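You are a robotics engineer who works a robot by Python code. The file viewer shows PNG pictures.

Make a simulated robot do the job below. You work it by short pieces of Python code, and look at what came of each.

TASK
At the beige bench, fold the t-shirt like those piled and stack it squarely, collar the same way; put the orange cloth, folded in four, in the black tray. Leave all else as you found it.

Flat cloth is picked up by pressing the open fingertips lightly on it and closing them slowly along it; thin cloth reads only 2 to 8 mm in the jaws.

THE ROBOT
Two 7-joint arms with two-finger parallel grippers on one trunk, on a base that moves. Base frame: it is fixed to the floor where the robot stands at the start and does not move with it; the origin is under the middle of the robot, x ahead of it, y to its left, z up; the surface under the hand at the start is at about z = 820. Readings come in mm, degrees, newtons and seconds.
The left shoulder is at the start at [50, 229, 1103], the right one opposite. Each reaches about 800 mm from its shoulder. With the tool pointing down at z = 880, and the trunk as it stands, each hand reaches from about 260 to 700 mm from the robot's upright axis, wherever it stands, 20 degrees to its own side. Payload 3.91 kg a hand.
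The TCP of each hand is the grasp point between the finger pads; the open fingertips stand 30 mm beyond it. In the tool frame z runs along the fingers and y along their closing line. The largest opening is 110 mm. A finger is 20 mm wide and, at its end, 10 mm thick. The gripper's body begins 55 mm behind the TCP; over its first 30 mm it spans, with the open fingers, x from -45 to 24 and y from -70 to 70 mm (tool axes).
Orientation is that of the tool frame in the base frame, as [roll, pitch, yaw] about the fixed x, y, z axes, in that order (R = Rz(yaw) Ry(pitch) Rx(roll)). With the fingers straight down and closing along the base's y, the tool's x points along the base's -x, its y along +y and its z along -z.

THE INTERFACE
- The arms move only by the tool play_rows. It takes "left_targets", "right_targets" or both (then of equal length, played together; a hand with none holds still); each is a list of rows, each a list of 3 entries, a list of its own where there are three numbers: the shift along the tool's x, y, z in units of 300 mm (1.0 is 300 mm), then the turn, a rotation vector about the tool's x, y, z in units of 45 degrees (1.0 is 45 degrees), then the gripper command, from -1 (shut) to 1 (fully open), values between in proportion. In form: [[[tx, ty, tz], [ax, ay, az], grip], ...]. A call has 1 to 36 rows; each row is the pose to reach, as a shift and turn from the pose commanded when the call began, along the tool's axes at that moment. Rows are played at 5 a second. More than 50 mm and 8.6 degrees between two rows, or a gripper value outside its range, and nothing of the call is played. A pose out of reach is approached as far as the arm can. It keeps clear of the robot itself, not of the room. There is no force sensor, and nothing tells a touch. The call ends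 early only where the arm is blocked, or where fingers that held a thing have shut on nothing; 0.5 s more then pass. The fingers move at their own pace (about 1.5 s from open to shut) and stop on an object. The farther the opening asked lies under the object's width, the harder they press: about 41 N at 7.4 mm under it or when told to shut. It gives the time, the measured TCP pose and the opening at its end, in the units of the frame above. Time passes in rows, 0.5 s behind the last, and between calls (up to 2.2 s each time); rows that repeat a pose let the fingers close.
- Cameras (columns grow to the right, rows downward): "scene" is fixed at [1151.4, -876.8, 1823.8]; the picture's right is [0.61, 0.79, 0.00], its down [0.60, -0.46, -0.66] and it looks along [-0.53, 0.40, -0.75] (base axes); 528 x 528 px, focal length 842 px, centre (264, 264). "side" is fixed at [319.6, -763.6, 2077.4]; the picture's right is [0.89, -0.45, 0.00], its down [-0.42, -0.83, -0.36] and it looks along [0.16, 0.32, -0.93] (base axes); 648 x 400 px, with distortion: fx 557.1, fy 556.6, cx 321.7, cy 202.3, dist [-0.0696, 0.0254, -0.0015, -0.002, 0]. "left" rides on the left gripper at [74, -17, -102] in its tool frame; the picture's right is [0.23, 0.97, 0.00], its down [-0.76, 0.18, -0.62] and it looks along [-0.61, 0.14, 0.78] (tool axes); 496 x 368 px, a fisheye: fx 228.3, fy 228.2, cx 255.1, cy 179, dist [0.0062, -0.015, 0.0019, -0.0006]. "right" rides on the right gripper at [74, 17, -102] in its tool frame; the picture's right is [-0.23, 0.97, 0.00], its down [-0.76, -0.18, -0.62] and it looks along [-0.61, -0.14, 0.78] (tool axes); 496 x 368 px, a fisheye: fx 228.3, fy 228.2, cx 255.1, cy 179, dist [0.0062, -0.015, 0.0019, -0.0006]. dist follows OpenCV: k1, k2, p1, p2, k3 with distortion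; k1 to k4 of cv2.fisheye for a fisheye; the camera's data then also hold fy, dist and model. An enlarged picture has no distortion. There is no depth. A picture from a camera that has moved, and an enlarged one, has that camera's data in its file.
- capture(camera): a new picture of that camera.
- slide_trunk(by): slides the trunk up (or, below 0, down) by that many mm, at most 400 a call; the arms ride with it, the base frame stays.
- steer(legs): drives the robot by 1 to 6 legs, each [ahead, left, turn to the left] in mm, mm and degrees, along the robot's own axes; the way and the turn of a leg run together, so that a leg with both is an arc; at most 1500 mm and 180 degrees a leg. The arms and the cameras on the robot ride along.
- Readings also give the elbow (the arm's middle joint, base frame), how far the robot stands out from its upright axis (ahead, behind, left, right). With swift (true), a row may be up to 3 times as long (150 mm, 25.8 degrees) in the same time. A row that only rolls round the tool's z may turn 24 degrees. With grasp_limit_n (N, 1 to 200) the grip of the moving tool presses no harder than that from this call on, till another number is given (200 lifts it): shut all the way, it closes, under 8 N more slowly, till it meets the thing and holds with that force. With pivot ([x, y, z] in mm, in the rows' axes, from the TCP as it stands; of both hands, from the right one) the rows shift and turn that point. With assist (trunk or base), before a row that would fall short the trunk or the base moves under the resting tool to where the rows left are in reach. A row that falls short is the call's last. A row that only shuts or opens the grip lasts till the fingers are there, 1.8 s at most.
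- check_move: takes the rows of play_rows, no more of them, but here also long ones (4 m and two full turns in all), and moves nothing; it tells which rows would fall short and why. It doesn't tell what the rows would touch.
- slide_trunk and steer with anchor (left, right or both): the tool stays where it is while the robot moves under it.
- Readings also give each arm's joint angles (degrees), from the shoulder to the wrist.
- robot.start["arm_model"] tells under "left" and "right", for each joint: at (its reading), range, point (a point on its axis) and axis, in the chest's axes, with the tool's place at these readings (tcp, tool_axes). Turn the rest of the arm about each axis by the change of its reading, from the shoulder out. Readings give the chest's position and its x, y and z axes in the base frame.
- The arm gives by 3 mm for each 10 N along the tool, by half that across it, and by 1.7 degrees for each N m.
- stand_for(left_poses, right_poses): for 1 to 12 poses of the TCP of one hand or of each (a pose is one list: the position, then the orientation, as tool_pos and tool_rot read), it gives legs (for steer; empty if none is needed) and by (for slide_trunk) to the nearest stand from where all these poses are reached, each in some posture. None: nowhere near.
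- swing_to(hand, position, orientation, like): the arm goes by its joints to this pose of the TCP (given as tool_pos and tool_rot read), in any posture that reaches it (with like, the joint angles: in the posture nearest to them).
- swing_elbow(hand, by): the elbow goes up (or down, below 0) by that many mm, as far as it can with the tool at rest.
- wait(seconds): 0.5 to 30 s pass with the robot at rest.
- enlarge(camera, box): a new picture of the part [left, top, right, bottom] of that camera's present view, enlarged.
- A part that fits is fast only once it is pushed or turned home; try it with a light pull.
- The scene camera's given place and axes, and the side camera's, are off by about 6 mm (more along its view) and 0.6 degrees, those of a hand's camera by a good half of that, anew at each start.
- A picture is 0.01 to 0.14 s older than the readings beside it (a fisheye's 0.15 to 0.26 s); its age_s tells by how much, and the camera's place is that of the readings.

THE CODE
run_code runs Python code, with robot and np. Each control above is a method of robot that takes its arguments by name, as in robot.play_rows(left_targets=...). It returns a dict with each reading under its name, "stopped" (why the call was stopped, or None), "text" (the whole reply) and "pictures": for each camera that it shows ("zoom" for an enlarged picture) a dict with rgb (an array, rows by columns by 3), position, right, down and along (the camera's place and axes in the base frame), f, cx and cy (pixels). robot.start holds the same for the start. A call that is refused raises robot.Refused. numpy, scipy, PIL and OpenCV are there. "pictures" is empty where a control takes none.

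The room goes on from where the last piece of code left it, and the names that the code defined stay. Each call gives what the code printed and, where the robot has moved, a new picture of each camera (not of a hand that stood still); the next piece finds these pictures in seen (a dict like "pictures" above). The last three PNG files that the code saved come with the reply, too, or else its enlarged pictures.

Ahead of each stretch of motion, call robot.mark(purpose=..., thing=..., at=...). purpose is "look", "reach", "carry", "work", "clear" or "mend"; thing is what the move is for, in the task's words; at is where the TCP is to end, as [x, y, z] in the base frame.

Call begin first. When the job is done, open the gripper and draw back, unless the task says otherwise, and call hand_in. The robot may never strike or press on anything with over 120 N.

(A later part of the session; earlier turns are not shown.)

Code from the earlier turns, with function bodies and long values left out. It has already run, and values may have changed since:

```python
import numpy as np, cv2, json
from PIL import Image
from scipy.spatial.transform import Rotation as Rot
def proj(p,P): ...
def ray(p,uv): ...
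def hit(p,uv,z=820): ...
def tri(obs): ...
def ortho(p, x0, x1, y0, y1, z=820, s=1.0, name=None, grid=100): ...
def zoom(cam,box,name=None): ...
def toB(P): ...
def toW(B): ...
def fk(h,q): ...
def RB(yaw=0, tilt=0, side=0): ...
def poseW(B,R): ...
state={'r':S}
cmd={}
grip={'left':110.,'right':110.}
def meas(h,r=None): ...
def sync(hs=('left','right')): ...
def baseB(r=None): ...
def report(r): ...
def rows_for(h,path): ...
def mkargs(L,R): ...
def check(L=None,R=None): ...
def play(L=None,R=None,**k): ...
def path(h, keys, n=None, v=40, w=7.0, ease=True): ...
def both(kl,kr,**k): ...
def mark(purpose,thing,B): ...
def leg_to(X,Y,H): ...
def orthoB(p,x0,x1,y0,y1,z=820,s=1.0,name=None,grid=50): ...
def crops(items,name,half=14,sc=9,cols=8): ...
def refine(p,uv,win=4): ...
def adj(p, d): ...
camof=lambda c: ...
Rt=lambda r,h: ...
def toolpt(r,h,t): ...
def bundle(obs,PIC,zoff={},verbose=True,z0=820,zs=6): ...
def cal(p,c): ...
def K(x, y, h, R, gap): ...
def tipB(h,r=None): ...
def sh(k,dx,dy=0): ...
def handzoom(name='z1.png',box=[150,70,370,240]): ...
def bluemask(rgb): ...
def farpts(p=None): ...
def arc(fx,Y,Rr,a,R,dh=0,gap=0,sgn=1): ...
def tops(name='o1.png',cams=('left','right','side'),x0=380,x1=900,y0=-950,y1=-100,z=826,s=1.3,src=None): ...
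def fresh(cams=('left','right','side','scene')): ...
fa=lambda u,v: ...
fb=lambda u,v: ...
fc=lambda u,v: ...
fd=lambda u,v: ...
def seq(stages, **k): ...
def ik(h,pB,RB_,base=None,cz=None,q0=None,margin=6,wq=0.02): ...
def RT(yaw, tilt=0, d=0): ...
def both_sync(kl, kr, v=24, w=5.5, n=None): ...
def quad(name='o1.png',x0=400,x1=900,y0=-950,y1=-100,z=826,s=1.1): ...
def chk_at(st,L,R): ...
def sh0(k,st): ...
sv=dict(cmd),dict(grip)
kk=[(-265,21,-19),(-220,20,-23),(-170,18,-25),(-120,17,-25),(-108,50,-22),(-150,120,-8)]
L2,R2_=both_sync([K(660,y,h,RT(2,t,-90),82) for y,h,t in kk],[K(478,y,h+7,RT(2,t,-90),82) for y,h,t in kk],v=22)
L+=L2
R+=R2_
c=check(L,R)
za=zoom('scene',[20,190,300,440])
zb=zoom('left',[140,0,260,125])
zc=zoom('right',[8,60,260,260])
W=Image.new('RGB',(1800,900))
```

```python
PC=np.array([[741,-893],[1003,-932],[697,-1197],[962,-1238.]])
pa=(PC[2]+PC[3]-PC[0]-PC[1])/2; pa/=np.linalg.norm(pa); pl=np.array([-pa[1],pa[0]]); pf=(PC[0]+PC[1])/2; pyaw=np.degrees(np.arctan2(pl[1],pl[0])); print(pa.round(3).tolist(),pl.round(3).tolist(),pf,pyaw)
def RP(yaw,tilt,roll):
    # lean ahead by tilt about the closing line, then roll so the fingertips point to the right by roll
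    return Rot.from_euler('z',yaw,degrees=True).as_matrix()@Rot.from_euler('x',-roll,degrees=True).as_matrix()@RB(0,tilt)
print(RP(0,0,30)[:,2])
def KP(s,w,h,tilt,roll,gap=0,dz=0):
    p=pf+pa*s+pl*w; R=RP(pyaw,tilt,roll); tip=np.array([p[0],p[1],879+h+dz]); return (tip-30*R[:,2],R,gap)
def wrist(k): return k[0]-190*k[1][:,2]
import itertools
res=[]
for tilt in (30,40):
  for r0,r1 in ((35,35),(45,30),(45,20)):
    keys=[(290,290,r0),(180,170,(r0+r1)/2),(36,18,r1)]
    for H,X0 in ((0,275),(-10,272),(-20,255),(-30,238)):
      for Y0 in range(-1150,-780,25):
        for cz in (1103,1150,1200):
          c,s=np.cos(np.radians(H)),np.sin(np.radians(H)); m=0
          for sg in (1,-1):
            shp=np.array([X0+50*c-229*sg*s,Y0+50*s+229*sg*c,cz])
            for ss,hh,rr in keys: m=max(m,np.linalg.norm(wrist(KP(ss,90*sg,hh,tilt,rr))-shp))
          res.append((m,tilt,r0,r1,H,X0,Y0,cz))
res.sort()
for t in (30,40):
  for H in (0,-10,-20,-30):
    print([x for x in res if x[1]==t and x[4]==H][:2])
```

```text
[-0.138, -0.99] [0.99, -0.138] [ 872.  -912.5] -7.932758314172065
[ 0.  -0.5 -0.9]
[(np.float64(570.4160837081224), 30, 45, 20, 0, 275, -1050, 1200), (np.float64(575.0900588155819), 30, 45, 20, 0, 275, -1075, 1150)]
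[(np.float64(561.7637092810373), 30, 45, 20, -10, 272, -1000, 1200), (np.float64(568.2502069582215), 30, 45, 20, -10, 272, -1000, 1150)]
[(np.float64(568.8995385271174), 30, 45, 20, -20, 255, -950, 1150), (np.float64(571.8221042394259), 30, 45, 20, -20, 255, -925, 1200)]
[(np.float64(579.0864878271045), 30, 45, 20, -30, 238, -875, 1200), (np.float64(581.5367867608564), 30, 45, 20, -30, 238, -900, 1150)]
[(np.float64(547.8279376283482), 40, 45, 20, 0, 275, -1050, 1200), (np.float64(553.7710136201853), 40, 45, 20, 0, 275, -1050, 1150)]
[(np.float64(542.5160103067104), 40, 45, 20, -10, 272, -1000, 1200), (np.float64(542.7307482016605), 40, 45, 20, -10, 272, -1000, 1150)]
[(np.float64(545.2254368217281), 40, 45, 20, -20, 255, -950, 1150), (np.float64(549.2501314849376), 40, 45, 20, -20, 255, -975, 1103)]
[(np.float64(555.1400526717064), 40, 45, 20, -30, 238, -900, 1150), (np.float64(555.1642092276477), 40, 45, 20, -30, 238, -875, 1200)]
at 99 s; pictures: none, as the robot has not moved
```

```python
def feas(st,cz,tilt,keys,w=90):
    out=[]; Q={'left':[100,10,-100,60,-75,75,-120],'right':[95,10,-95,80,95,-85,90]}
    for ss,hh,rr in keys:
        for h,sg in(('left',1),('right',-1)):
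            k=KP(ss,w*sg,hh,tilt,rr); q,e,el=ik(h,k[0],k[1],st,cz,q0=Q[h],margin=3); Q[h]=q; out.append((h[0],round(e,1),q.round(0),el.round(0)))
    return out
for st,cz in (([258,-1000,-10],1160),([258,-960,-12],1160),([250,-930,-18],1160),([240,-890,-25],1160)):
  for tilt,keys in ((30,[(290,290,45),(180,170,35),(36,18,25)]),(35,[(290,290,45),(180,170,40),(36,18,35)])):
    o=feas(st,cz,tilt,keys); print(st,tilt,[(a,e) for a,e,_,_ in o])
for a in feas([250,-930,-18],1160,35,[(290,290,45),(180,170,40),(36,18,35)]): print(a)
```

```text
[258, -1000, -10] 30 [('l', np.float64(0.0)), ('r', np.float64(0.0)), ('l', np.float64(0.0)), ('r', np.float64(0.0)), ('l', np.float64(0.0)), ('r', np.float64(33.4))]
[258, -1000, -10] 35 [('l', np.float64(0.0)), ('r', np.float64(0.0)), ('l', np.float64(0.0)), ('r', np.float64(0.0)), ('l', np.float64(0.0)), ('r', np.float64(50.9))]
[258, -960, -12] 30 [('l', np.float64(0.0)), ('r', np.float64(0.0)), ('l', np.float64(0.0)), ('r', np.float64(0.0)), ('l', np.float64(0.0)), ('r', np.float64(12.3))]
[258, -960, -12] 35 [('l', np.float64(0.0)), ('r', np.float64(0.0)), ('l', np.float64(0.0)), ('r', np.float64(0.0)), ('l', np.float64(0.0)), ('r', np.float64(28.8))]
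[250, -930, -18] 30 [('l', np.float64(0.0)), ('r', np.float64(0.0)), ('l', np.float64(0.0)), ('r', np.float64(0.0)), ('l', np.float64(0.0)), ('r', np.float64(22.2))]
[250, -930, -18] 35 [('l', np.float64(0.0)), ('r', np.float64(0.0)), ('l', np.float64(0.0)), ('r', np.float64(0.0)), ('l', np.float64(0.0)), ('r', np.float64(37.1))]
[240, -890, -25] 30 [('l', np.float64(0.0)), ('r', np.float64(0.0)), ('l', np.float64(0.0)), ('r', np.float64(0.0)), ('l', np.float64(0.0)), ('r', np.float64(32.3))]
[240, -890, -25] 35 [('l', np.float64(0.0)), ('r', np.float64(0.0)), ('l', np.float64(0.0)), ('r', np.float64(0.0)), ('l', np.float64(0.0)), ('r', np.float64(44.9))]
('l', np.float64(0.0), array([ 106.,    4.,  -95.,   46.,  -84.,   45., -109.]), array([ 652., -820., 1246.]))
('r', np.float64(0.0), array([ 127.,   11., -108.,   94.,   74.,  -99.,   49.]), array([  453., -1279.,  1338.]))
('l', np.float64(0.0), array([ 100.,   24., -103.,   71.,  -95.,   36., -102.]), array([ 675., -713., 1208.]))
('r', np.float64(0.0), array([ 114.,   -7., -110.,   85.,   72.,  -97.,   65.]), array([  513., -1199.,  1276.]))
('l', np.float64(0.0), array([  88.,   41., -109.,   77.,  -98.,   23., -114.]), array([ 661., -626., 1146.]))
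('r', np.float64(37.1), array([  70.,  -20.,  -90.,   66.,   25., -104.,   58.]), array([  519., -1127.,  1062.]))
at 99 s; pictures: none, as the robot has not moved
```

```python
for H,X0 in ((0,268),(-6,265),(-12,258)):
  for Y0 in (-975,-950,-925,-900,-875):
    row=[]
    for cz in (1150,1200):
      for tilt in (30,38):
        o=feas([X0,Y0,H],cz,tilt,[(300,295,45),(180,170,36),(32,18,28)]); row.append((int(o[0][1]),int(o[1][1]),int(o[4][1]),int(o[5][1])))
    print(H,Y0,row)
```

```text
0 -975 [(19, 0, 0, 0), (5, 0, 0, 0), (10, 0, 0, 0), (0, 0, 0, 0)]
0 -950 [(34, 0, 0, 0), (21, 0, 0, 0), (26, 0, 0, 0), (13, 0, 0, 0)]
0 -925 [(49, 0, 0, 0), (38, 0, 0, 0), (42, 0, 0, 0), (31, 0, 0, 0)]
0 -900 [(66, 0, 0, 0), (56, 0, 0, 0), (59, 0, 0, 0), (50, 0, 0, 0)]
0 -875 [(83, 0, 0, 0), (74, 0, 0, 0), (77, 0, 0, 0), (69, 0, 0, 0)]
-6 -975 [(0, 0, 0, 2), (0, 0, 0, 0), (0, 0, 0, 5), (0, 0, 0, 0)]
-6 -950 [(10, 0, 0, 0), (0, 0, 0, 0), (1, 0, 0, 0), (0, 0, 0, 0)]
-6 -925 [(24, 0, 0, 0), (11, 0, 0, 0), (16, 0, 0, 0), (3, 0, 0, 0)]
-6 -900 [(40, 0, 0, 0), (28, 0, 0, 0), (31, 0, 0, 0), (20, 0, 0, 0)]
-6 -875 [(56, 0, 0, 0), (46, 0, 0, 0), (48, 0, 0, 0), (39, 0, 0, 0)]
-12 -975 [(0, 0, 0, 34), (0, 0, 0, 23), (0, 0, 0, 36), (0, 0, 0, 25)]
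-12 -950 [(0, 0, 0, 14), (0, 0, 0, 3), (0, 0, 0, 17), (0, 0, 0, 6)]
-12 -925 [(5, 0, 0, 0), (0, 0, 0, 0), (0, 0, 0, 0), (0, 0, 0, 0)]
-12 -900 [(19, 0, 0, 0), (5, 0, 0, 0), (10, 0, 0, 0), (0, 0, 0, 0)]
-12 -875 [(34, 0, 0, 0), (22, 0, 0, 0), (26, 0, 0, 0), (14, 0, 0, 0)]
at 99 s; pictures: none, as the robot has not moved
```

```python
gL=np.array([680,-484.]); gR=np.array([500,-495.]); RG=RP(3,35,-5)
def KC(x,y,z,R,gap): return (np.array([x,y,z+9*abs(R[2,0])])-30*R[:,2],R,gap)
c=chk_at([156,-520,0],[K(670,-400,110,RP(3,18,-6),66),KC(*gL,880,RG,58),KC(*gL,821,RG,58)],[K(490,-405,117,RP(3,18,-6),66),KC(*gR,887,RG,58),KC(*gR,828,RG,58)])
if 'every row' in c['text']:
    mark('reach','t-shirt',KC(*gL,821,RG,58)[0])
    r=robot.steer(legs=[leg_to(156,-520,0)]); state['r']=r; sync(); report(r)
    L,R=both_sync([K(672,-430,100,RP(3,20,-6),66),KC(*gL,875,RG,58)],[K(492,-438,107,RP(3,20,-6),66),KC(*gR,882,RG,58)],v=32,w=6)
    c=check(L,R)
    if 'every row' in c['text']:
        r=play(L,R); Q=fresh()
        a=orthoB(cal(Q['left'],'left'),420,780,-600,-400,z=835,s=3); b=orthoB(cal(Q['right'],'right'),420,780,-600,-400,z=842,s=3)
        W=Image.new('RGB',(a.width*2,a.height)); W.paste(a,(0,0)); W.paste(b,(a.width,0)); W.save('o1.png')
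```

```text
every row is in reach
t 101.2 stopped None base [ 157.6 -522.5    0.1] chest z 1102.5
  left [ 659.2 -331.3  976.1] err [0. 0. 0.] [0. 0. 0.] gap 81.8 q [ 110.   34. -108.   90.  -78.   91. -126.] elbow [ 459. -134. 1189.]
  right [ 476.4 -332.8  983.4] err [0. 0. 0.] [0. 0. 0.] gap 82.3 q [ 98. -14. -85.  84.  97. -86.  96.] elbow [ 501. -659. 1148.]
every row is in reach
t 103.9 stopped None base [ 159.5 -520.8    0.2] chest z 1101.5
  left [ 662.3 -486.   904.7] err [-0.6  1.   0.1] [-0.2  0.3 -0.1] gap 57.9 q [ 105.   15. -115.  103. -116.   73.  -82.] elbow [ 503. -231. 1174.]
  right [ 483.7 -497.8  910.8] err [ 0.7  0.2 -0.8] [-0.1  0.1 -0.1] gap 58.2 q [ 103.    7. -106.  131.   58.  -87.  128.] elbow [ 512. -766. 1164.]
at 104 s; pictures: scene, right, left, side, o1.png
```

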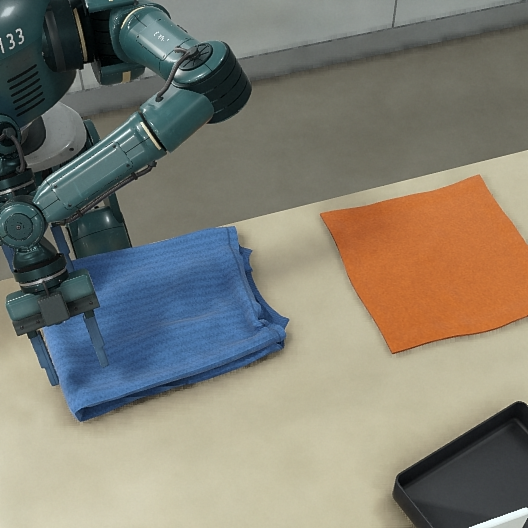

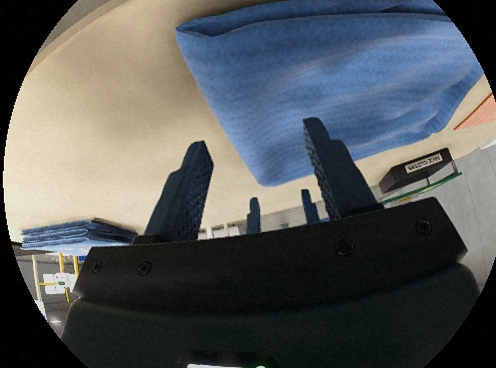

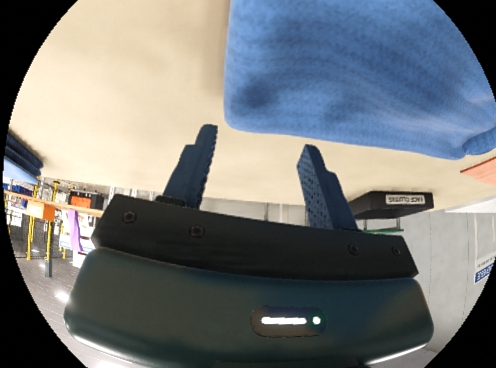

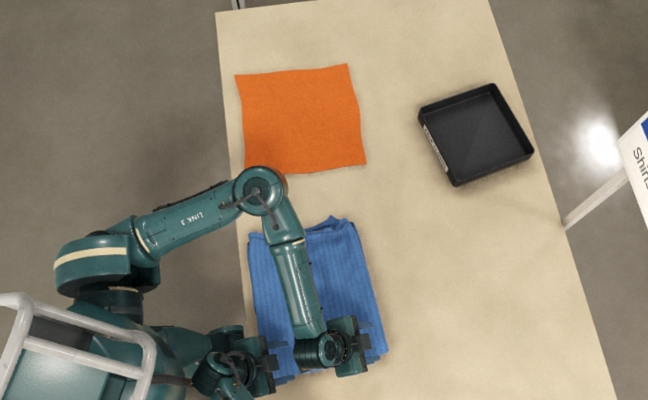

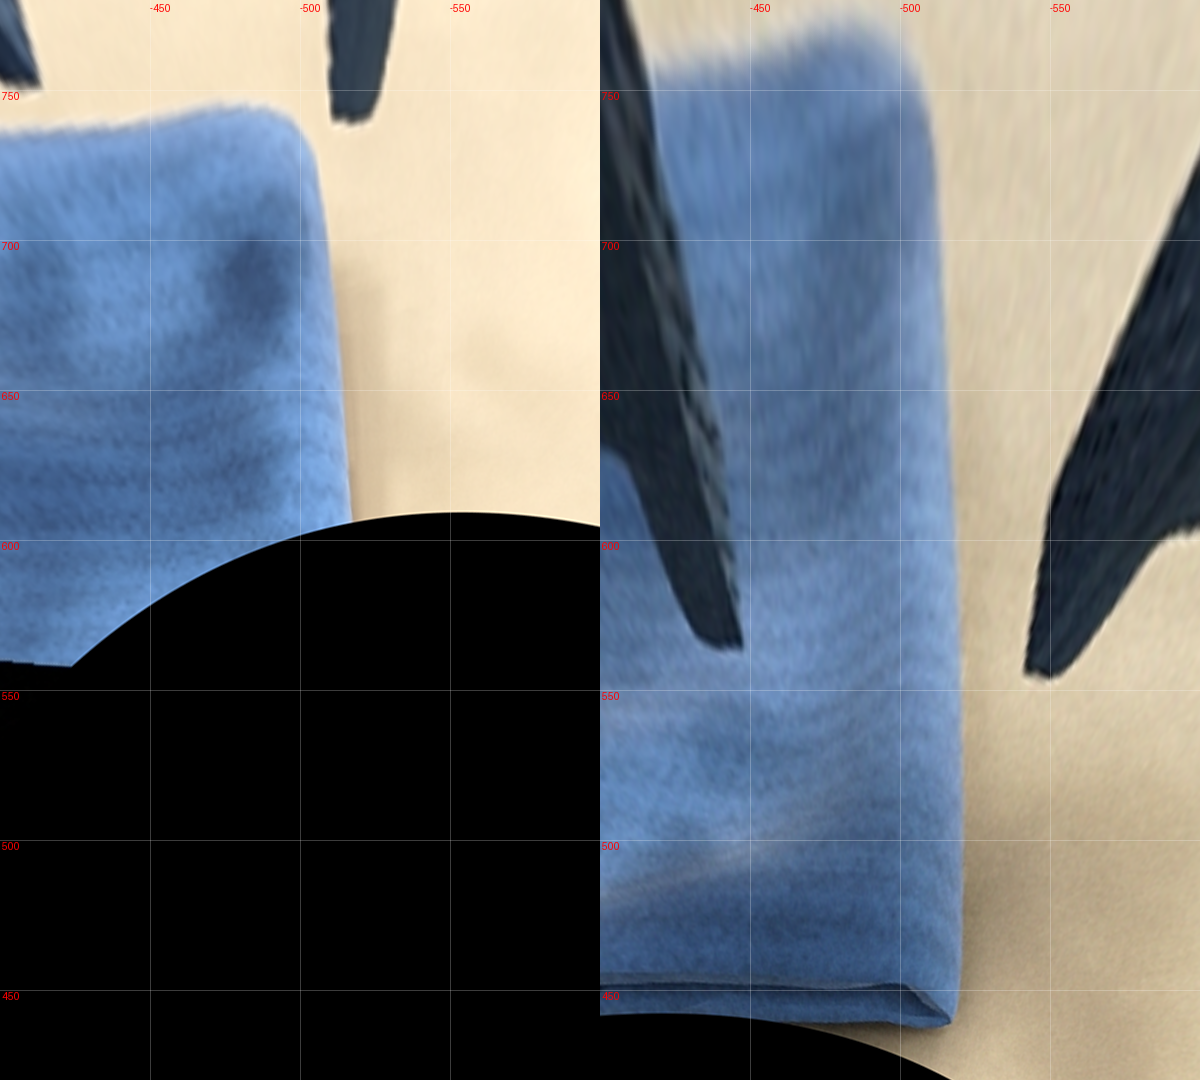

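```python
gL=np.array([680,-487.5]); gR=np.array([500,-496.5])
L=[KC(*gL,z,RG,58) for z in (858,842,831,824,821)]; R=[KC(*gR,z+7,RG,58) for z in (858,842,831,824,821)]
nn=np.array([-0.05,1]); gaps=[52,46,40,34,28,22,16,8,0,0,0]
for g in gaps:
    s=min(58-g,46); L.append(KC(*(gL+nn*s*0.42),821+s*0.03,RG,g)); R.append(KC(*(gR+nn*s*0.42),828+s*0.03,RG,g))
c=check(L,R)
if 'every row' in c['text']:
    r=play(L,R); print(tipB('left'),tipB('right')); handzoom('z1.png',[150,40,370,240])
    za=zoom('scene',[0,220,200,440]); Image.fromarray(za['rgb']).resize((1056,1056),Image.LANCZOS).save('z2.png')
```

```text
every row is in reach
t 107.7 stopped None base [ 159.5 -520.8    0.2] chest z 1102.6
  left [ 660.3 -471.7  855.2] err [-1.6 -0.5  3.2] [-0.2 -0.2  0. ] gap 9.8 q [ 100.   15. -119.  104. -124.   70.  -78.] elbow [ 507. -226. 1147.]
  right [ 481.6 -480.4  862.1] err [-0.4 -0.2  3.1] [ 0.1 -0.3  0.2] gap 10.4 q [  96.    1. -112.  126.   50.  -86.  131.] elbow [ 518. -739. 1129.]
[ 677.4 -468.8  830.8] [ 498.8 -477.3  837.7]
at 108 s; pictures: scene, right, left, side, z1.png, z2.png
```

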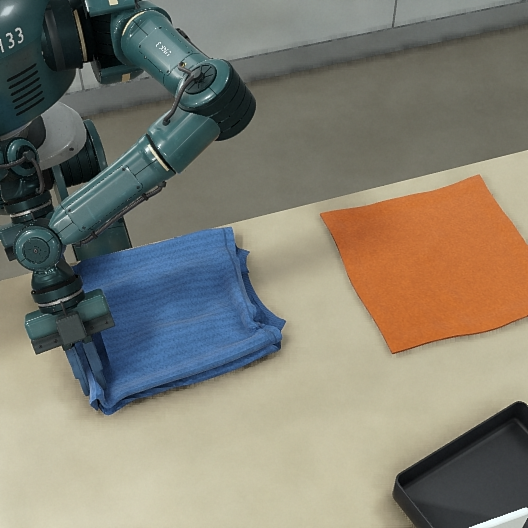

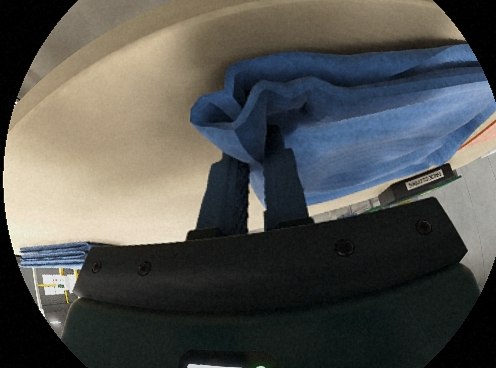

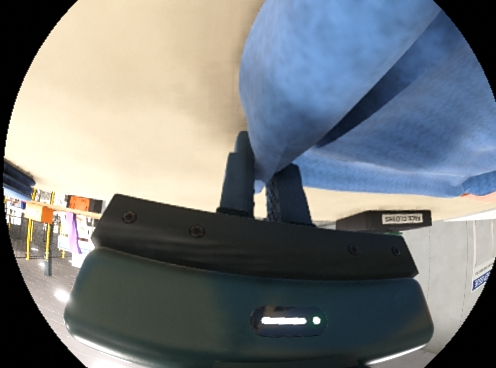

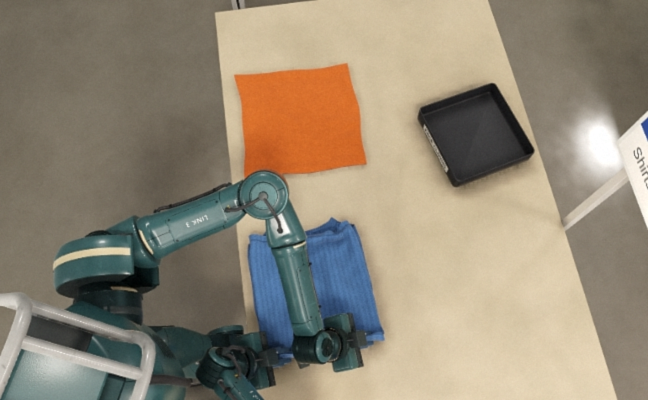

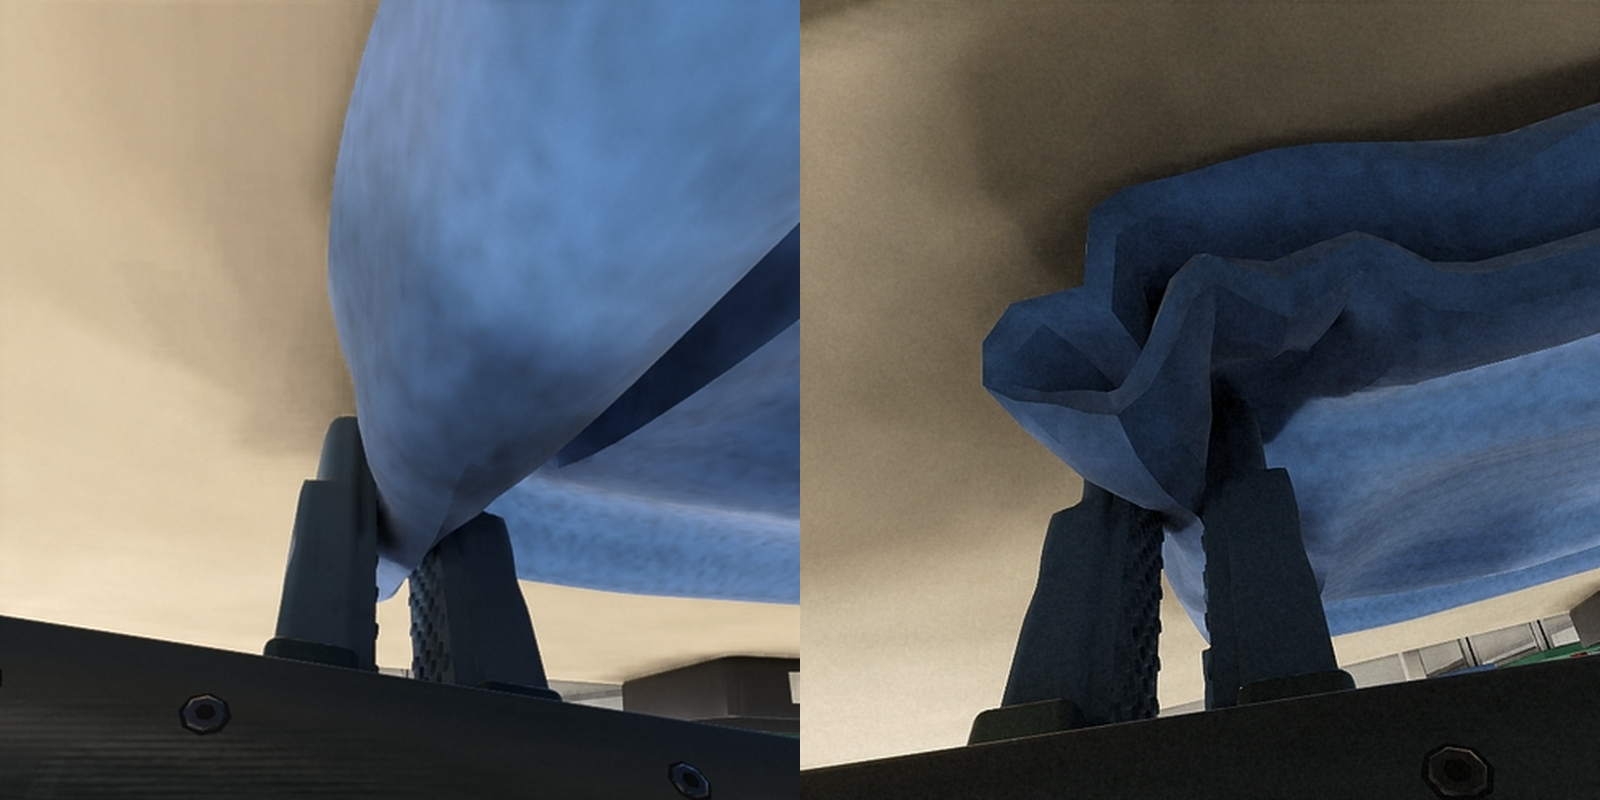

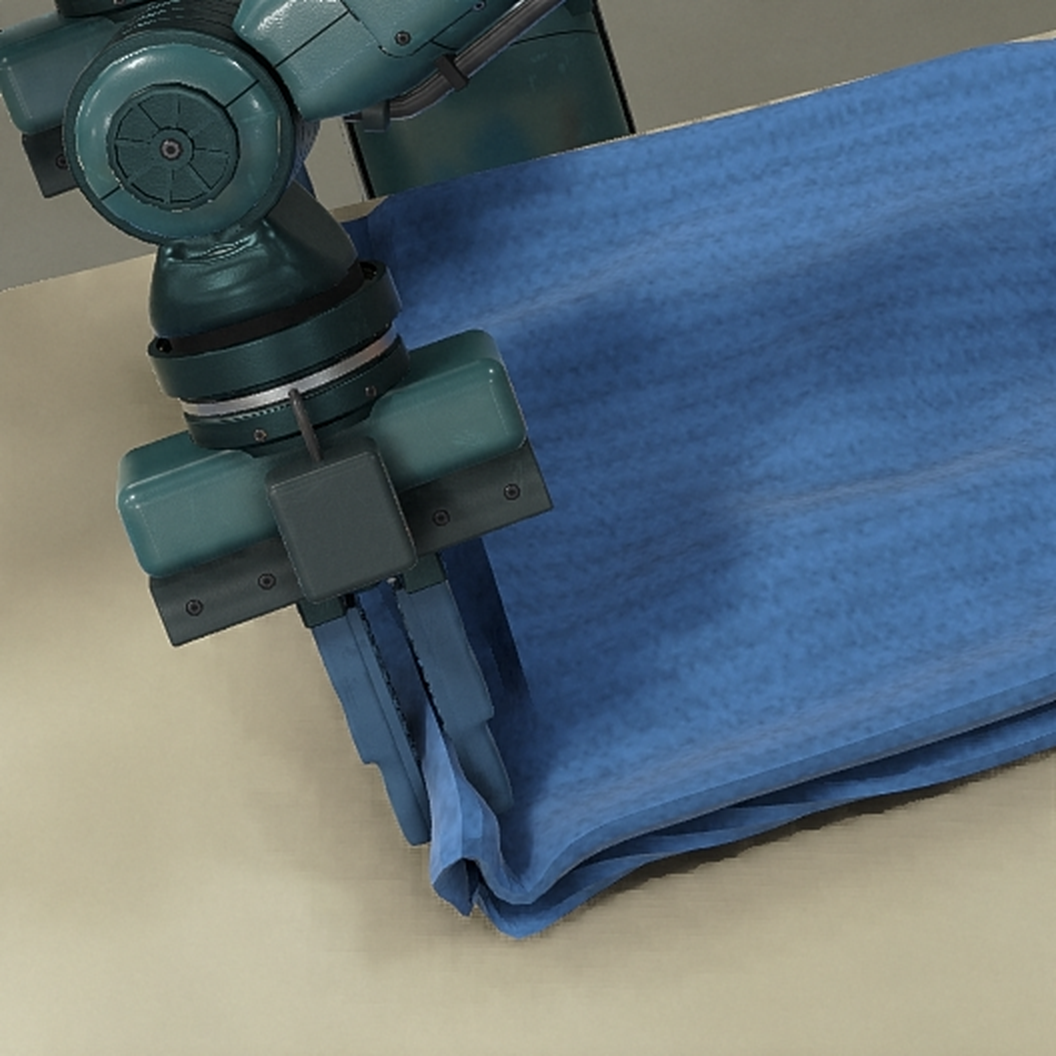

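```python
pL=tipB('left'); pR=tipB('right')
kk=[(0,3,850,-4),(2,14,930,0),(10,18,1030,6),(25,10,1112,12)]
L,R=both_sync([KC(679+dx,-468+dy,z,RP(3,35,ro),0) for dx,dy,z,ro in kk],[KC(499+dx,-477+dy,z+7,RP(3,35,ro),0) for dx,dy,z,ro in kk],v=26)
c=check(L,R)
if 'every row' in c['text']:
    mark('carry','t-shirt',KP(35,100,18,35,28)[0])
    r=play(L,R)
    if not r['stopped'] and min(r['left_finger_gap'],r['right_finger_gap'])>5:
        r=robot.slide_trunk(by=97); state['r']=r; sync(); report(r)
    za=zoom('scene',[0,100,260,400]); Image.fromarray(za['rgb']).resize((1056,1056),Image.LANCZOS).save('z2.png')
    f_=zoom('right',[0,0,496,368]); Image.fromarray(f_['rgb']).resize((992,992),Image.LANCZOS).save('z1.png')
```

```text
every row is in reach
t 111.2 stopped None base [ 159.5 -520.8    0.2] chest z 1102.7
  left [ 686.  -452.4 1140.6] err [-0.5  1.4 -0.5] [ 0.   0.1 -0.1] gap 9.0 q [ 123.   29.  -98.   96.  -90.   74. -104.] elbow [ 442. -159. 1254.]
  right [ 506.6 -461.5 1148.1] err [0.1 1.3 0. ] [0.2 0.1 0.1] gap 9.8 q [ 132.    1.  -86.  102.   98. -100.   92.] elbow [ 438. -734. 1311.]
t 113.1 stopped None base [ 159.5 -520.8    0.2] chest z 1199.1
  left [ 686.5 -452.6 1237.2] err [0. 0. 0.] [0. 0. 0.] gap 9.0 q [ 123.   29.  -97.   96.  -90.   74. -104.] elbow [ 443. -159. 1350.]
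  right [ 506.9 -461.7 1243.8] err [0. 0. 0.] [0. 0. 0.] gap 9.8 q [ 132.    0.  -86.  101.   98. -101.   92.] elbow [ 439. -732. 1407.]
at 114 s; pictures: scene, right, left, side, z2.png, z1.png
```

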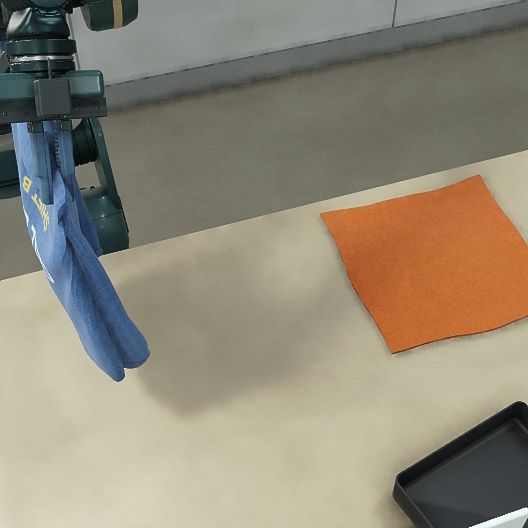

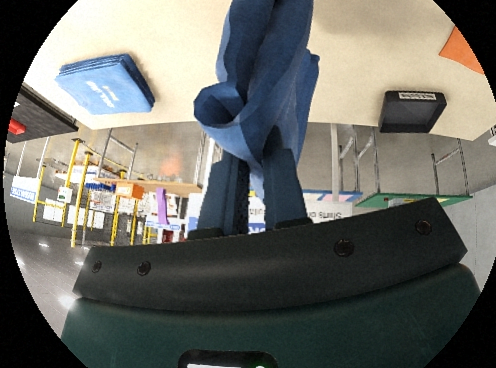

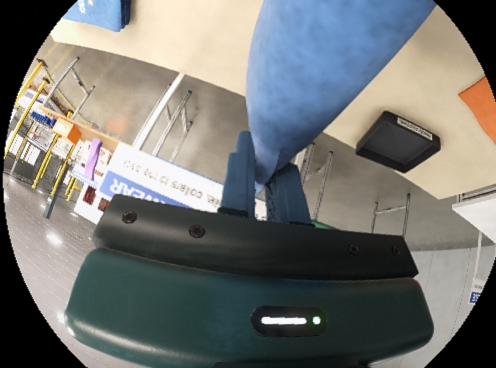

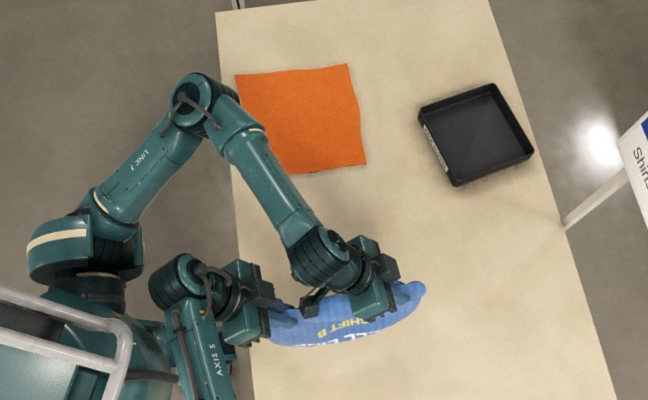

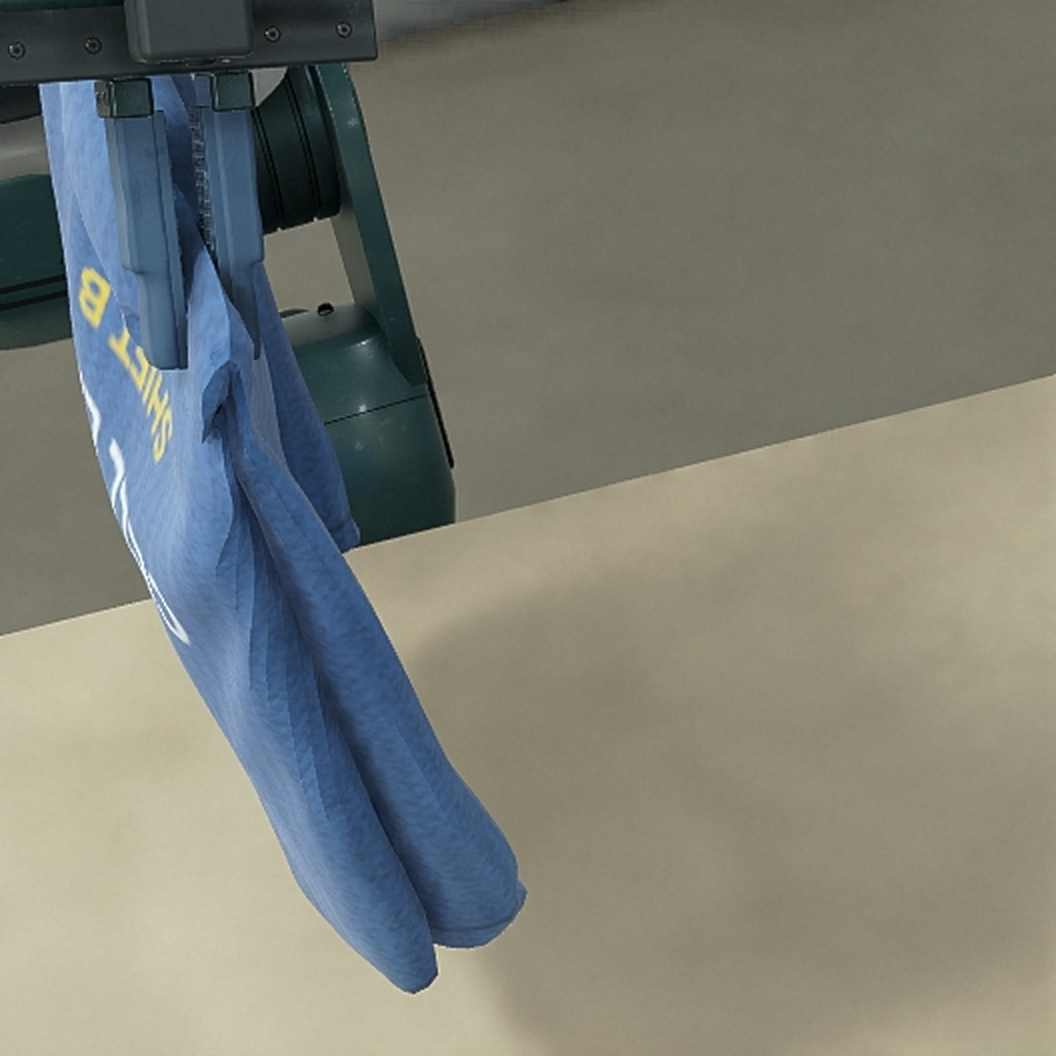

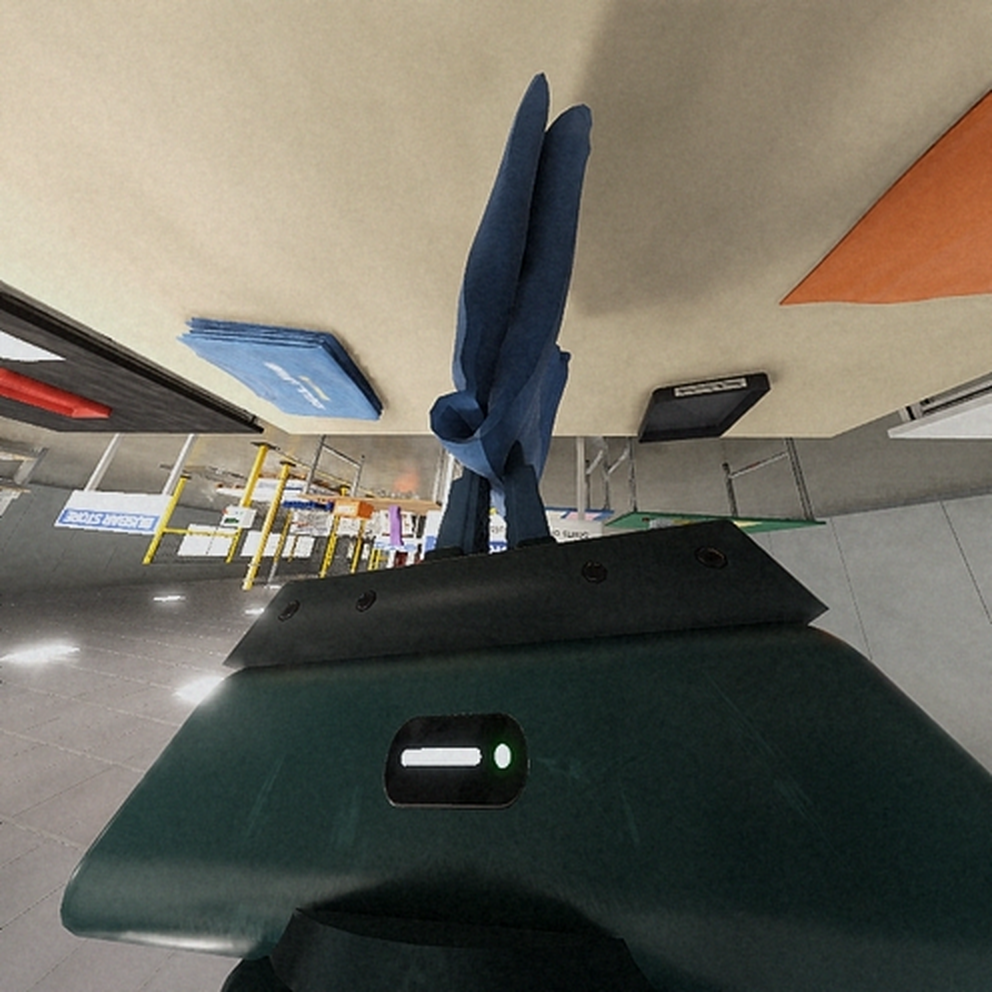

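```python
a=zoom('left',[95,140,235,225]); b=zoom('right',[275,190,365,235]); c=zoom('right',[50,45,165,125])
W=Image.new('RGB',(1600,1500)); W.paste(Image.fromarray(a['rgb']).rotate(180).resize((800,800),Image.LANCZOS),(0,0)); W.paste(Image.fromarray(b['rgb']).rotate(180).resize((800,800),Image.LANCZOS),(800,0))
W.paste(orthoB(cal(c,'right'),680,1030,-1280,-860,z=885,s=2),(0,800)); W.save('z1.png')
sR=cal(f_,'right'); sS=cal(za,'scene')
print('near hem corner',tri([(sR,(588/2,107/2)),(sS,(358/2,540/2))]), toB(tri([(sR,(588/2,107/2)),(sS,(358/2,540/2))])[0]))
for uv in [(415,992),(525,895)]: print([toB(hit(sS,np.array(uv)/2,z)) for z in (900,920,940)])
print([toB(hit(sR,(541/2,73/2),z)) for z in (900,920,940)], tipB('left'),tipB('right'))
```

```text
near hem corner (array([ 350.6, -548.8,  913.2]), [np.float64(0.1), np.float64(0.1)]) [ 505.1 -410.9  913.2]
[array([ 723.3, -438.1,  900. ]), array([ 737.3, -438.8,  920. ]), array([ 751.2, -439.4,  940. ])]
[array([ 693.9, -388.7,  900. ]), array([ 708.4, -390.5,  920. ]), array([ 723. , -392.2,  940. ])]
[array([ 489.8, -450.2,  900. ]), array([ 485.1, -449.9,  920. ]), array([ 480.4, -449.6,  940. ])] [ 703.9 -456.8 1213.1] [ 524.2 -465.9 1219.7]
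at 114 s; pictures: z1.png
```

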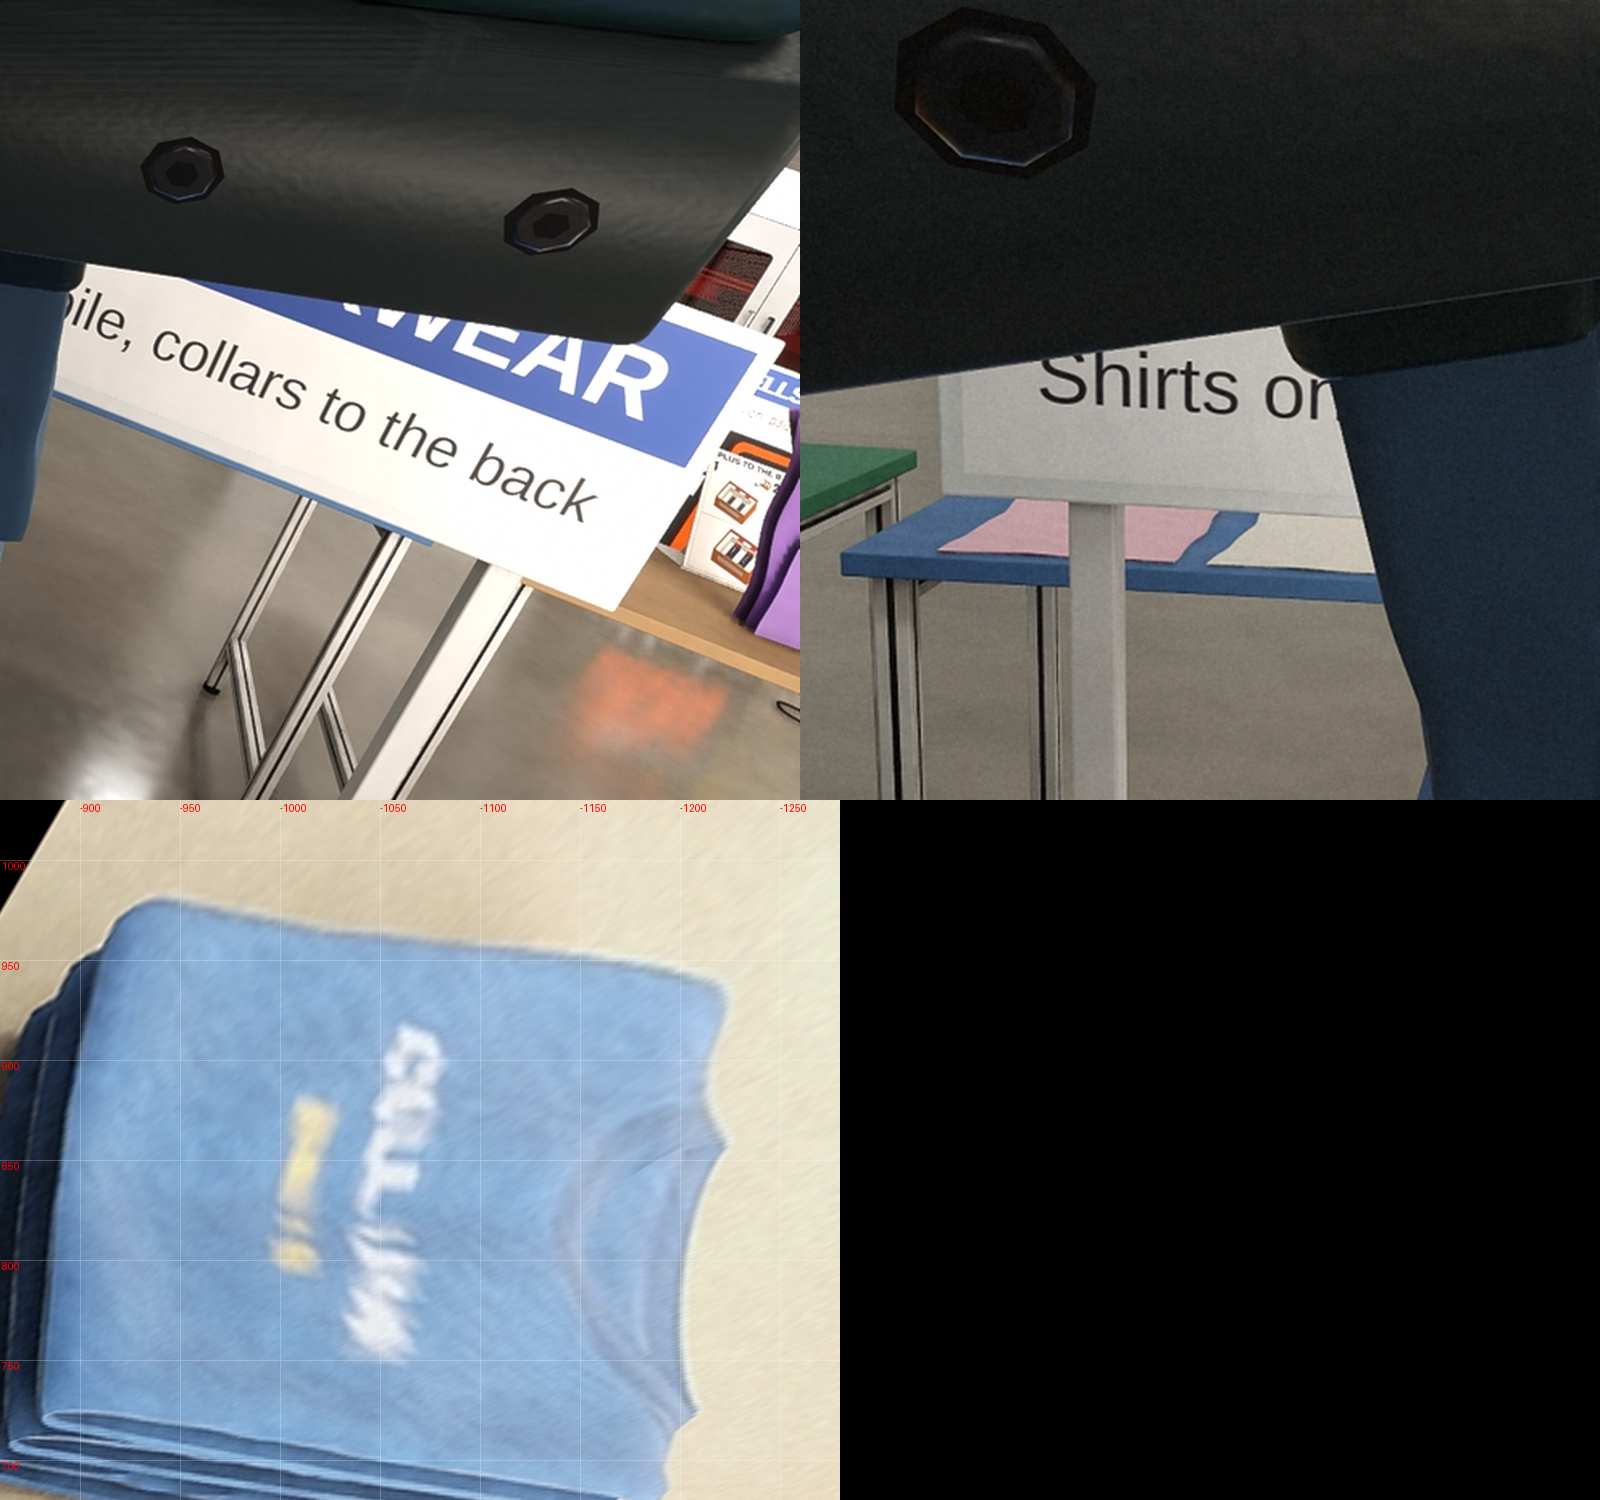

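```python
def KK(s,h,ro,gap=0,w0=8,tilt=35): return KP(s,90+w0,h,tilt,ro,gap),KP(s,-90+w0,h,tilt,ro,gap,dz=7)
stB=np.array([258,-925,-12.]); stA=stB+np.r_[pa*125,0]; print(stA)
a=[KK(330,350,34),KK(412,325,43),KK(418,272,45)]
c1=chk_at(stA,[k[0] for k in a],[k[1] for k in a])
b=[KK(293,272,45),KK(170,150,37),KK(40,20,28)]
c2=chk_at(stB,[k[0] for k in b],[k[1] for k in b])
```

```text
[  240.7 -1048.8   -12. ]
every row is in reach
every row is in reach
at 114 s; pictures: scene, side
```

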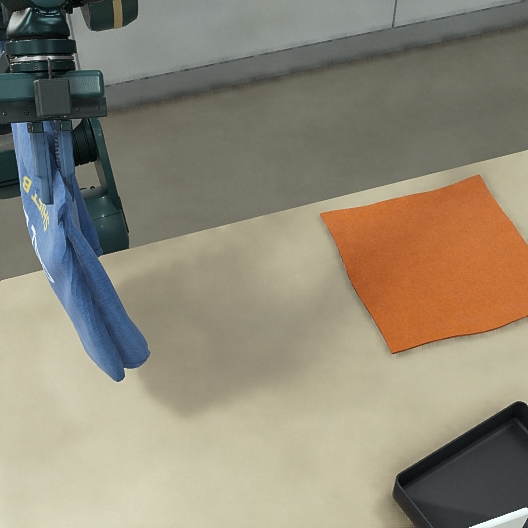

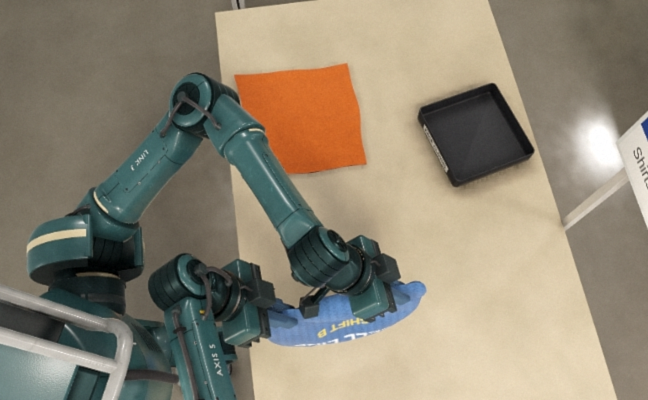

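```python
r=robot.steer(legs=[leg_to(*stA)]); state['r']=r; sync(); report(r); print(tipB('left'),tipB('right'))
if not r['stopped']:
    a=[KK(300,352,32),KK(390,345,41),KK(412,325,44)]
    L,R=both_sync([k[0] for k in a],[k[1] for k in a],v=26,w=5)
    c=check(L,R)
    if 'every row' in c['text']:
        r=play(L,R)
        f_=zoom('right',[0,0,496,368]); g_=zoom('left',[0,0,496,368])
        W=Image.new('RGB',(1800,900)); W.paste(Image.fromarray(g_['rgb']).resize((900,900),Image.LANCZOS),(0,0)); W.paste(Image.fromarray(f_['rgb']).resize((900,900),Image.LANCZOS),(900,0)); W.save('z1.png')
        a=orthoB(cal(g_,'left'),640,1050,-1400,-850,z=878,s=1.7); b=orthoB(cal(f_,'right'),640,1050,-1400,-850,z=885,s=1.7)
        W=Image.new('RGB',(a.width*2,a.height)); W.paste(a,(0,0)); W.paste(b,(a.width,0)); W.save('o1.png')
```

```text
t 118.8 stopped None base [  242.3 -1055.    -11.3] chest z 1199.3
  left [  776.3 -1089.9  1237.6] err [0. 0. 0.] [0. 0. 0.] gap 9.0 q [ 123.   29.  -97.   96.  -90.   74. -104.] elbow [ 595. -755. 1351.]
  right [  598.1 -1063.2  1244.4] err [0. 0. 0.] [0. 0. 0.] gap 9.8 q [ 132.    0.  -86.  101.   98. -101.   92.] elbow [  478. -1315.  1407.]
[  792.5 -1097.4  1213.5] [  614.2 -1070.7  1220.3]
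every row is in reach
t 123.1 stopped None base [  242.3 -1055.2   -11.3] chest z 1198.6
  left [  897.4 -1315.   1221.1] err [-0.1 -0.2 -0.6] [-0.   0.1  0.2] gap 8.5 q [ 103.  -11.  -86.   29.  -84.   48. -121.] elbow [ 608. -974. 1269.]
  right [  719.3 -1290.5  1228.9] err [ 0.1 -0.6  0.2] [ 0.3 -0.   0. ] gap 9.1 q [ 129.   20. -110.  100.   76. -101.   53.] elbow [  463. -1418.  1383.]
at 124 s; pictures: scene, right, left, side, z1.png, o1.png
```

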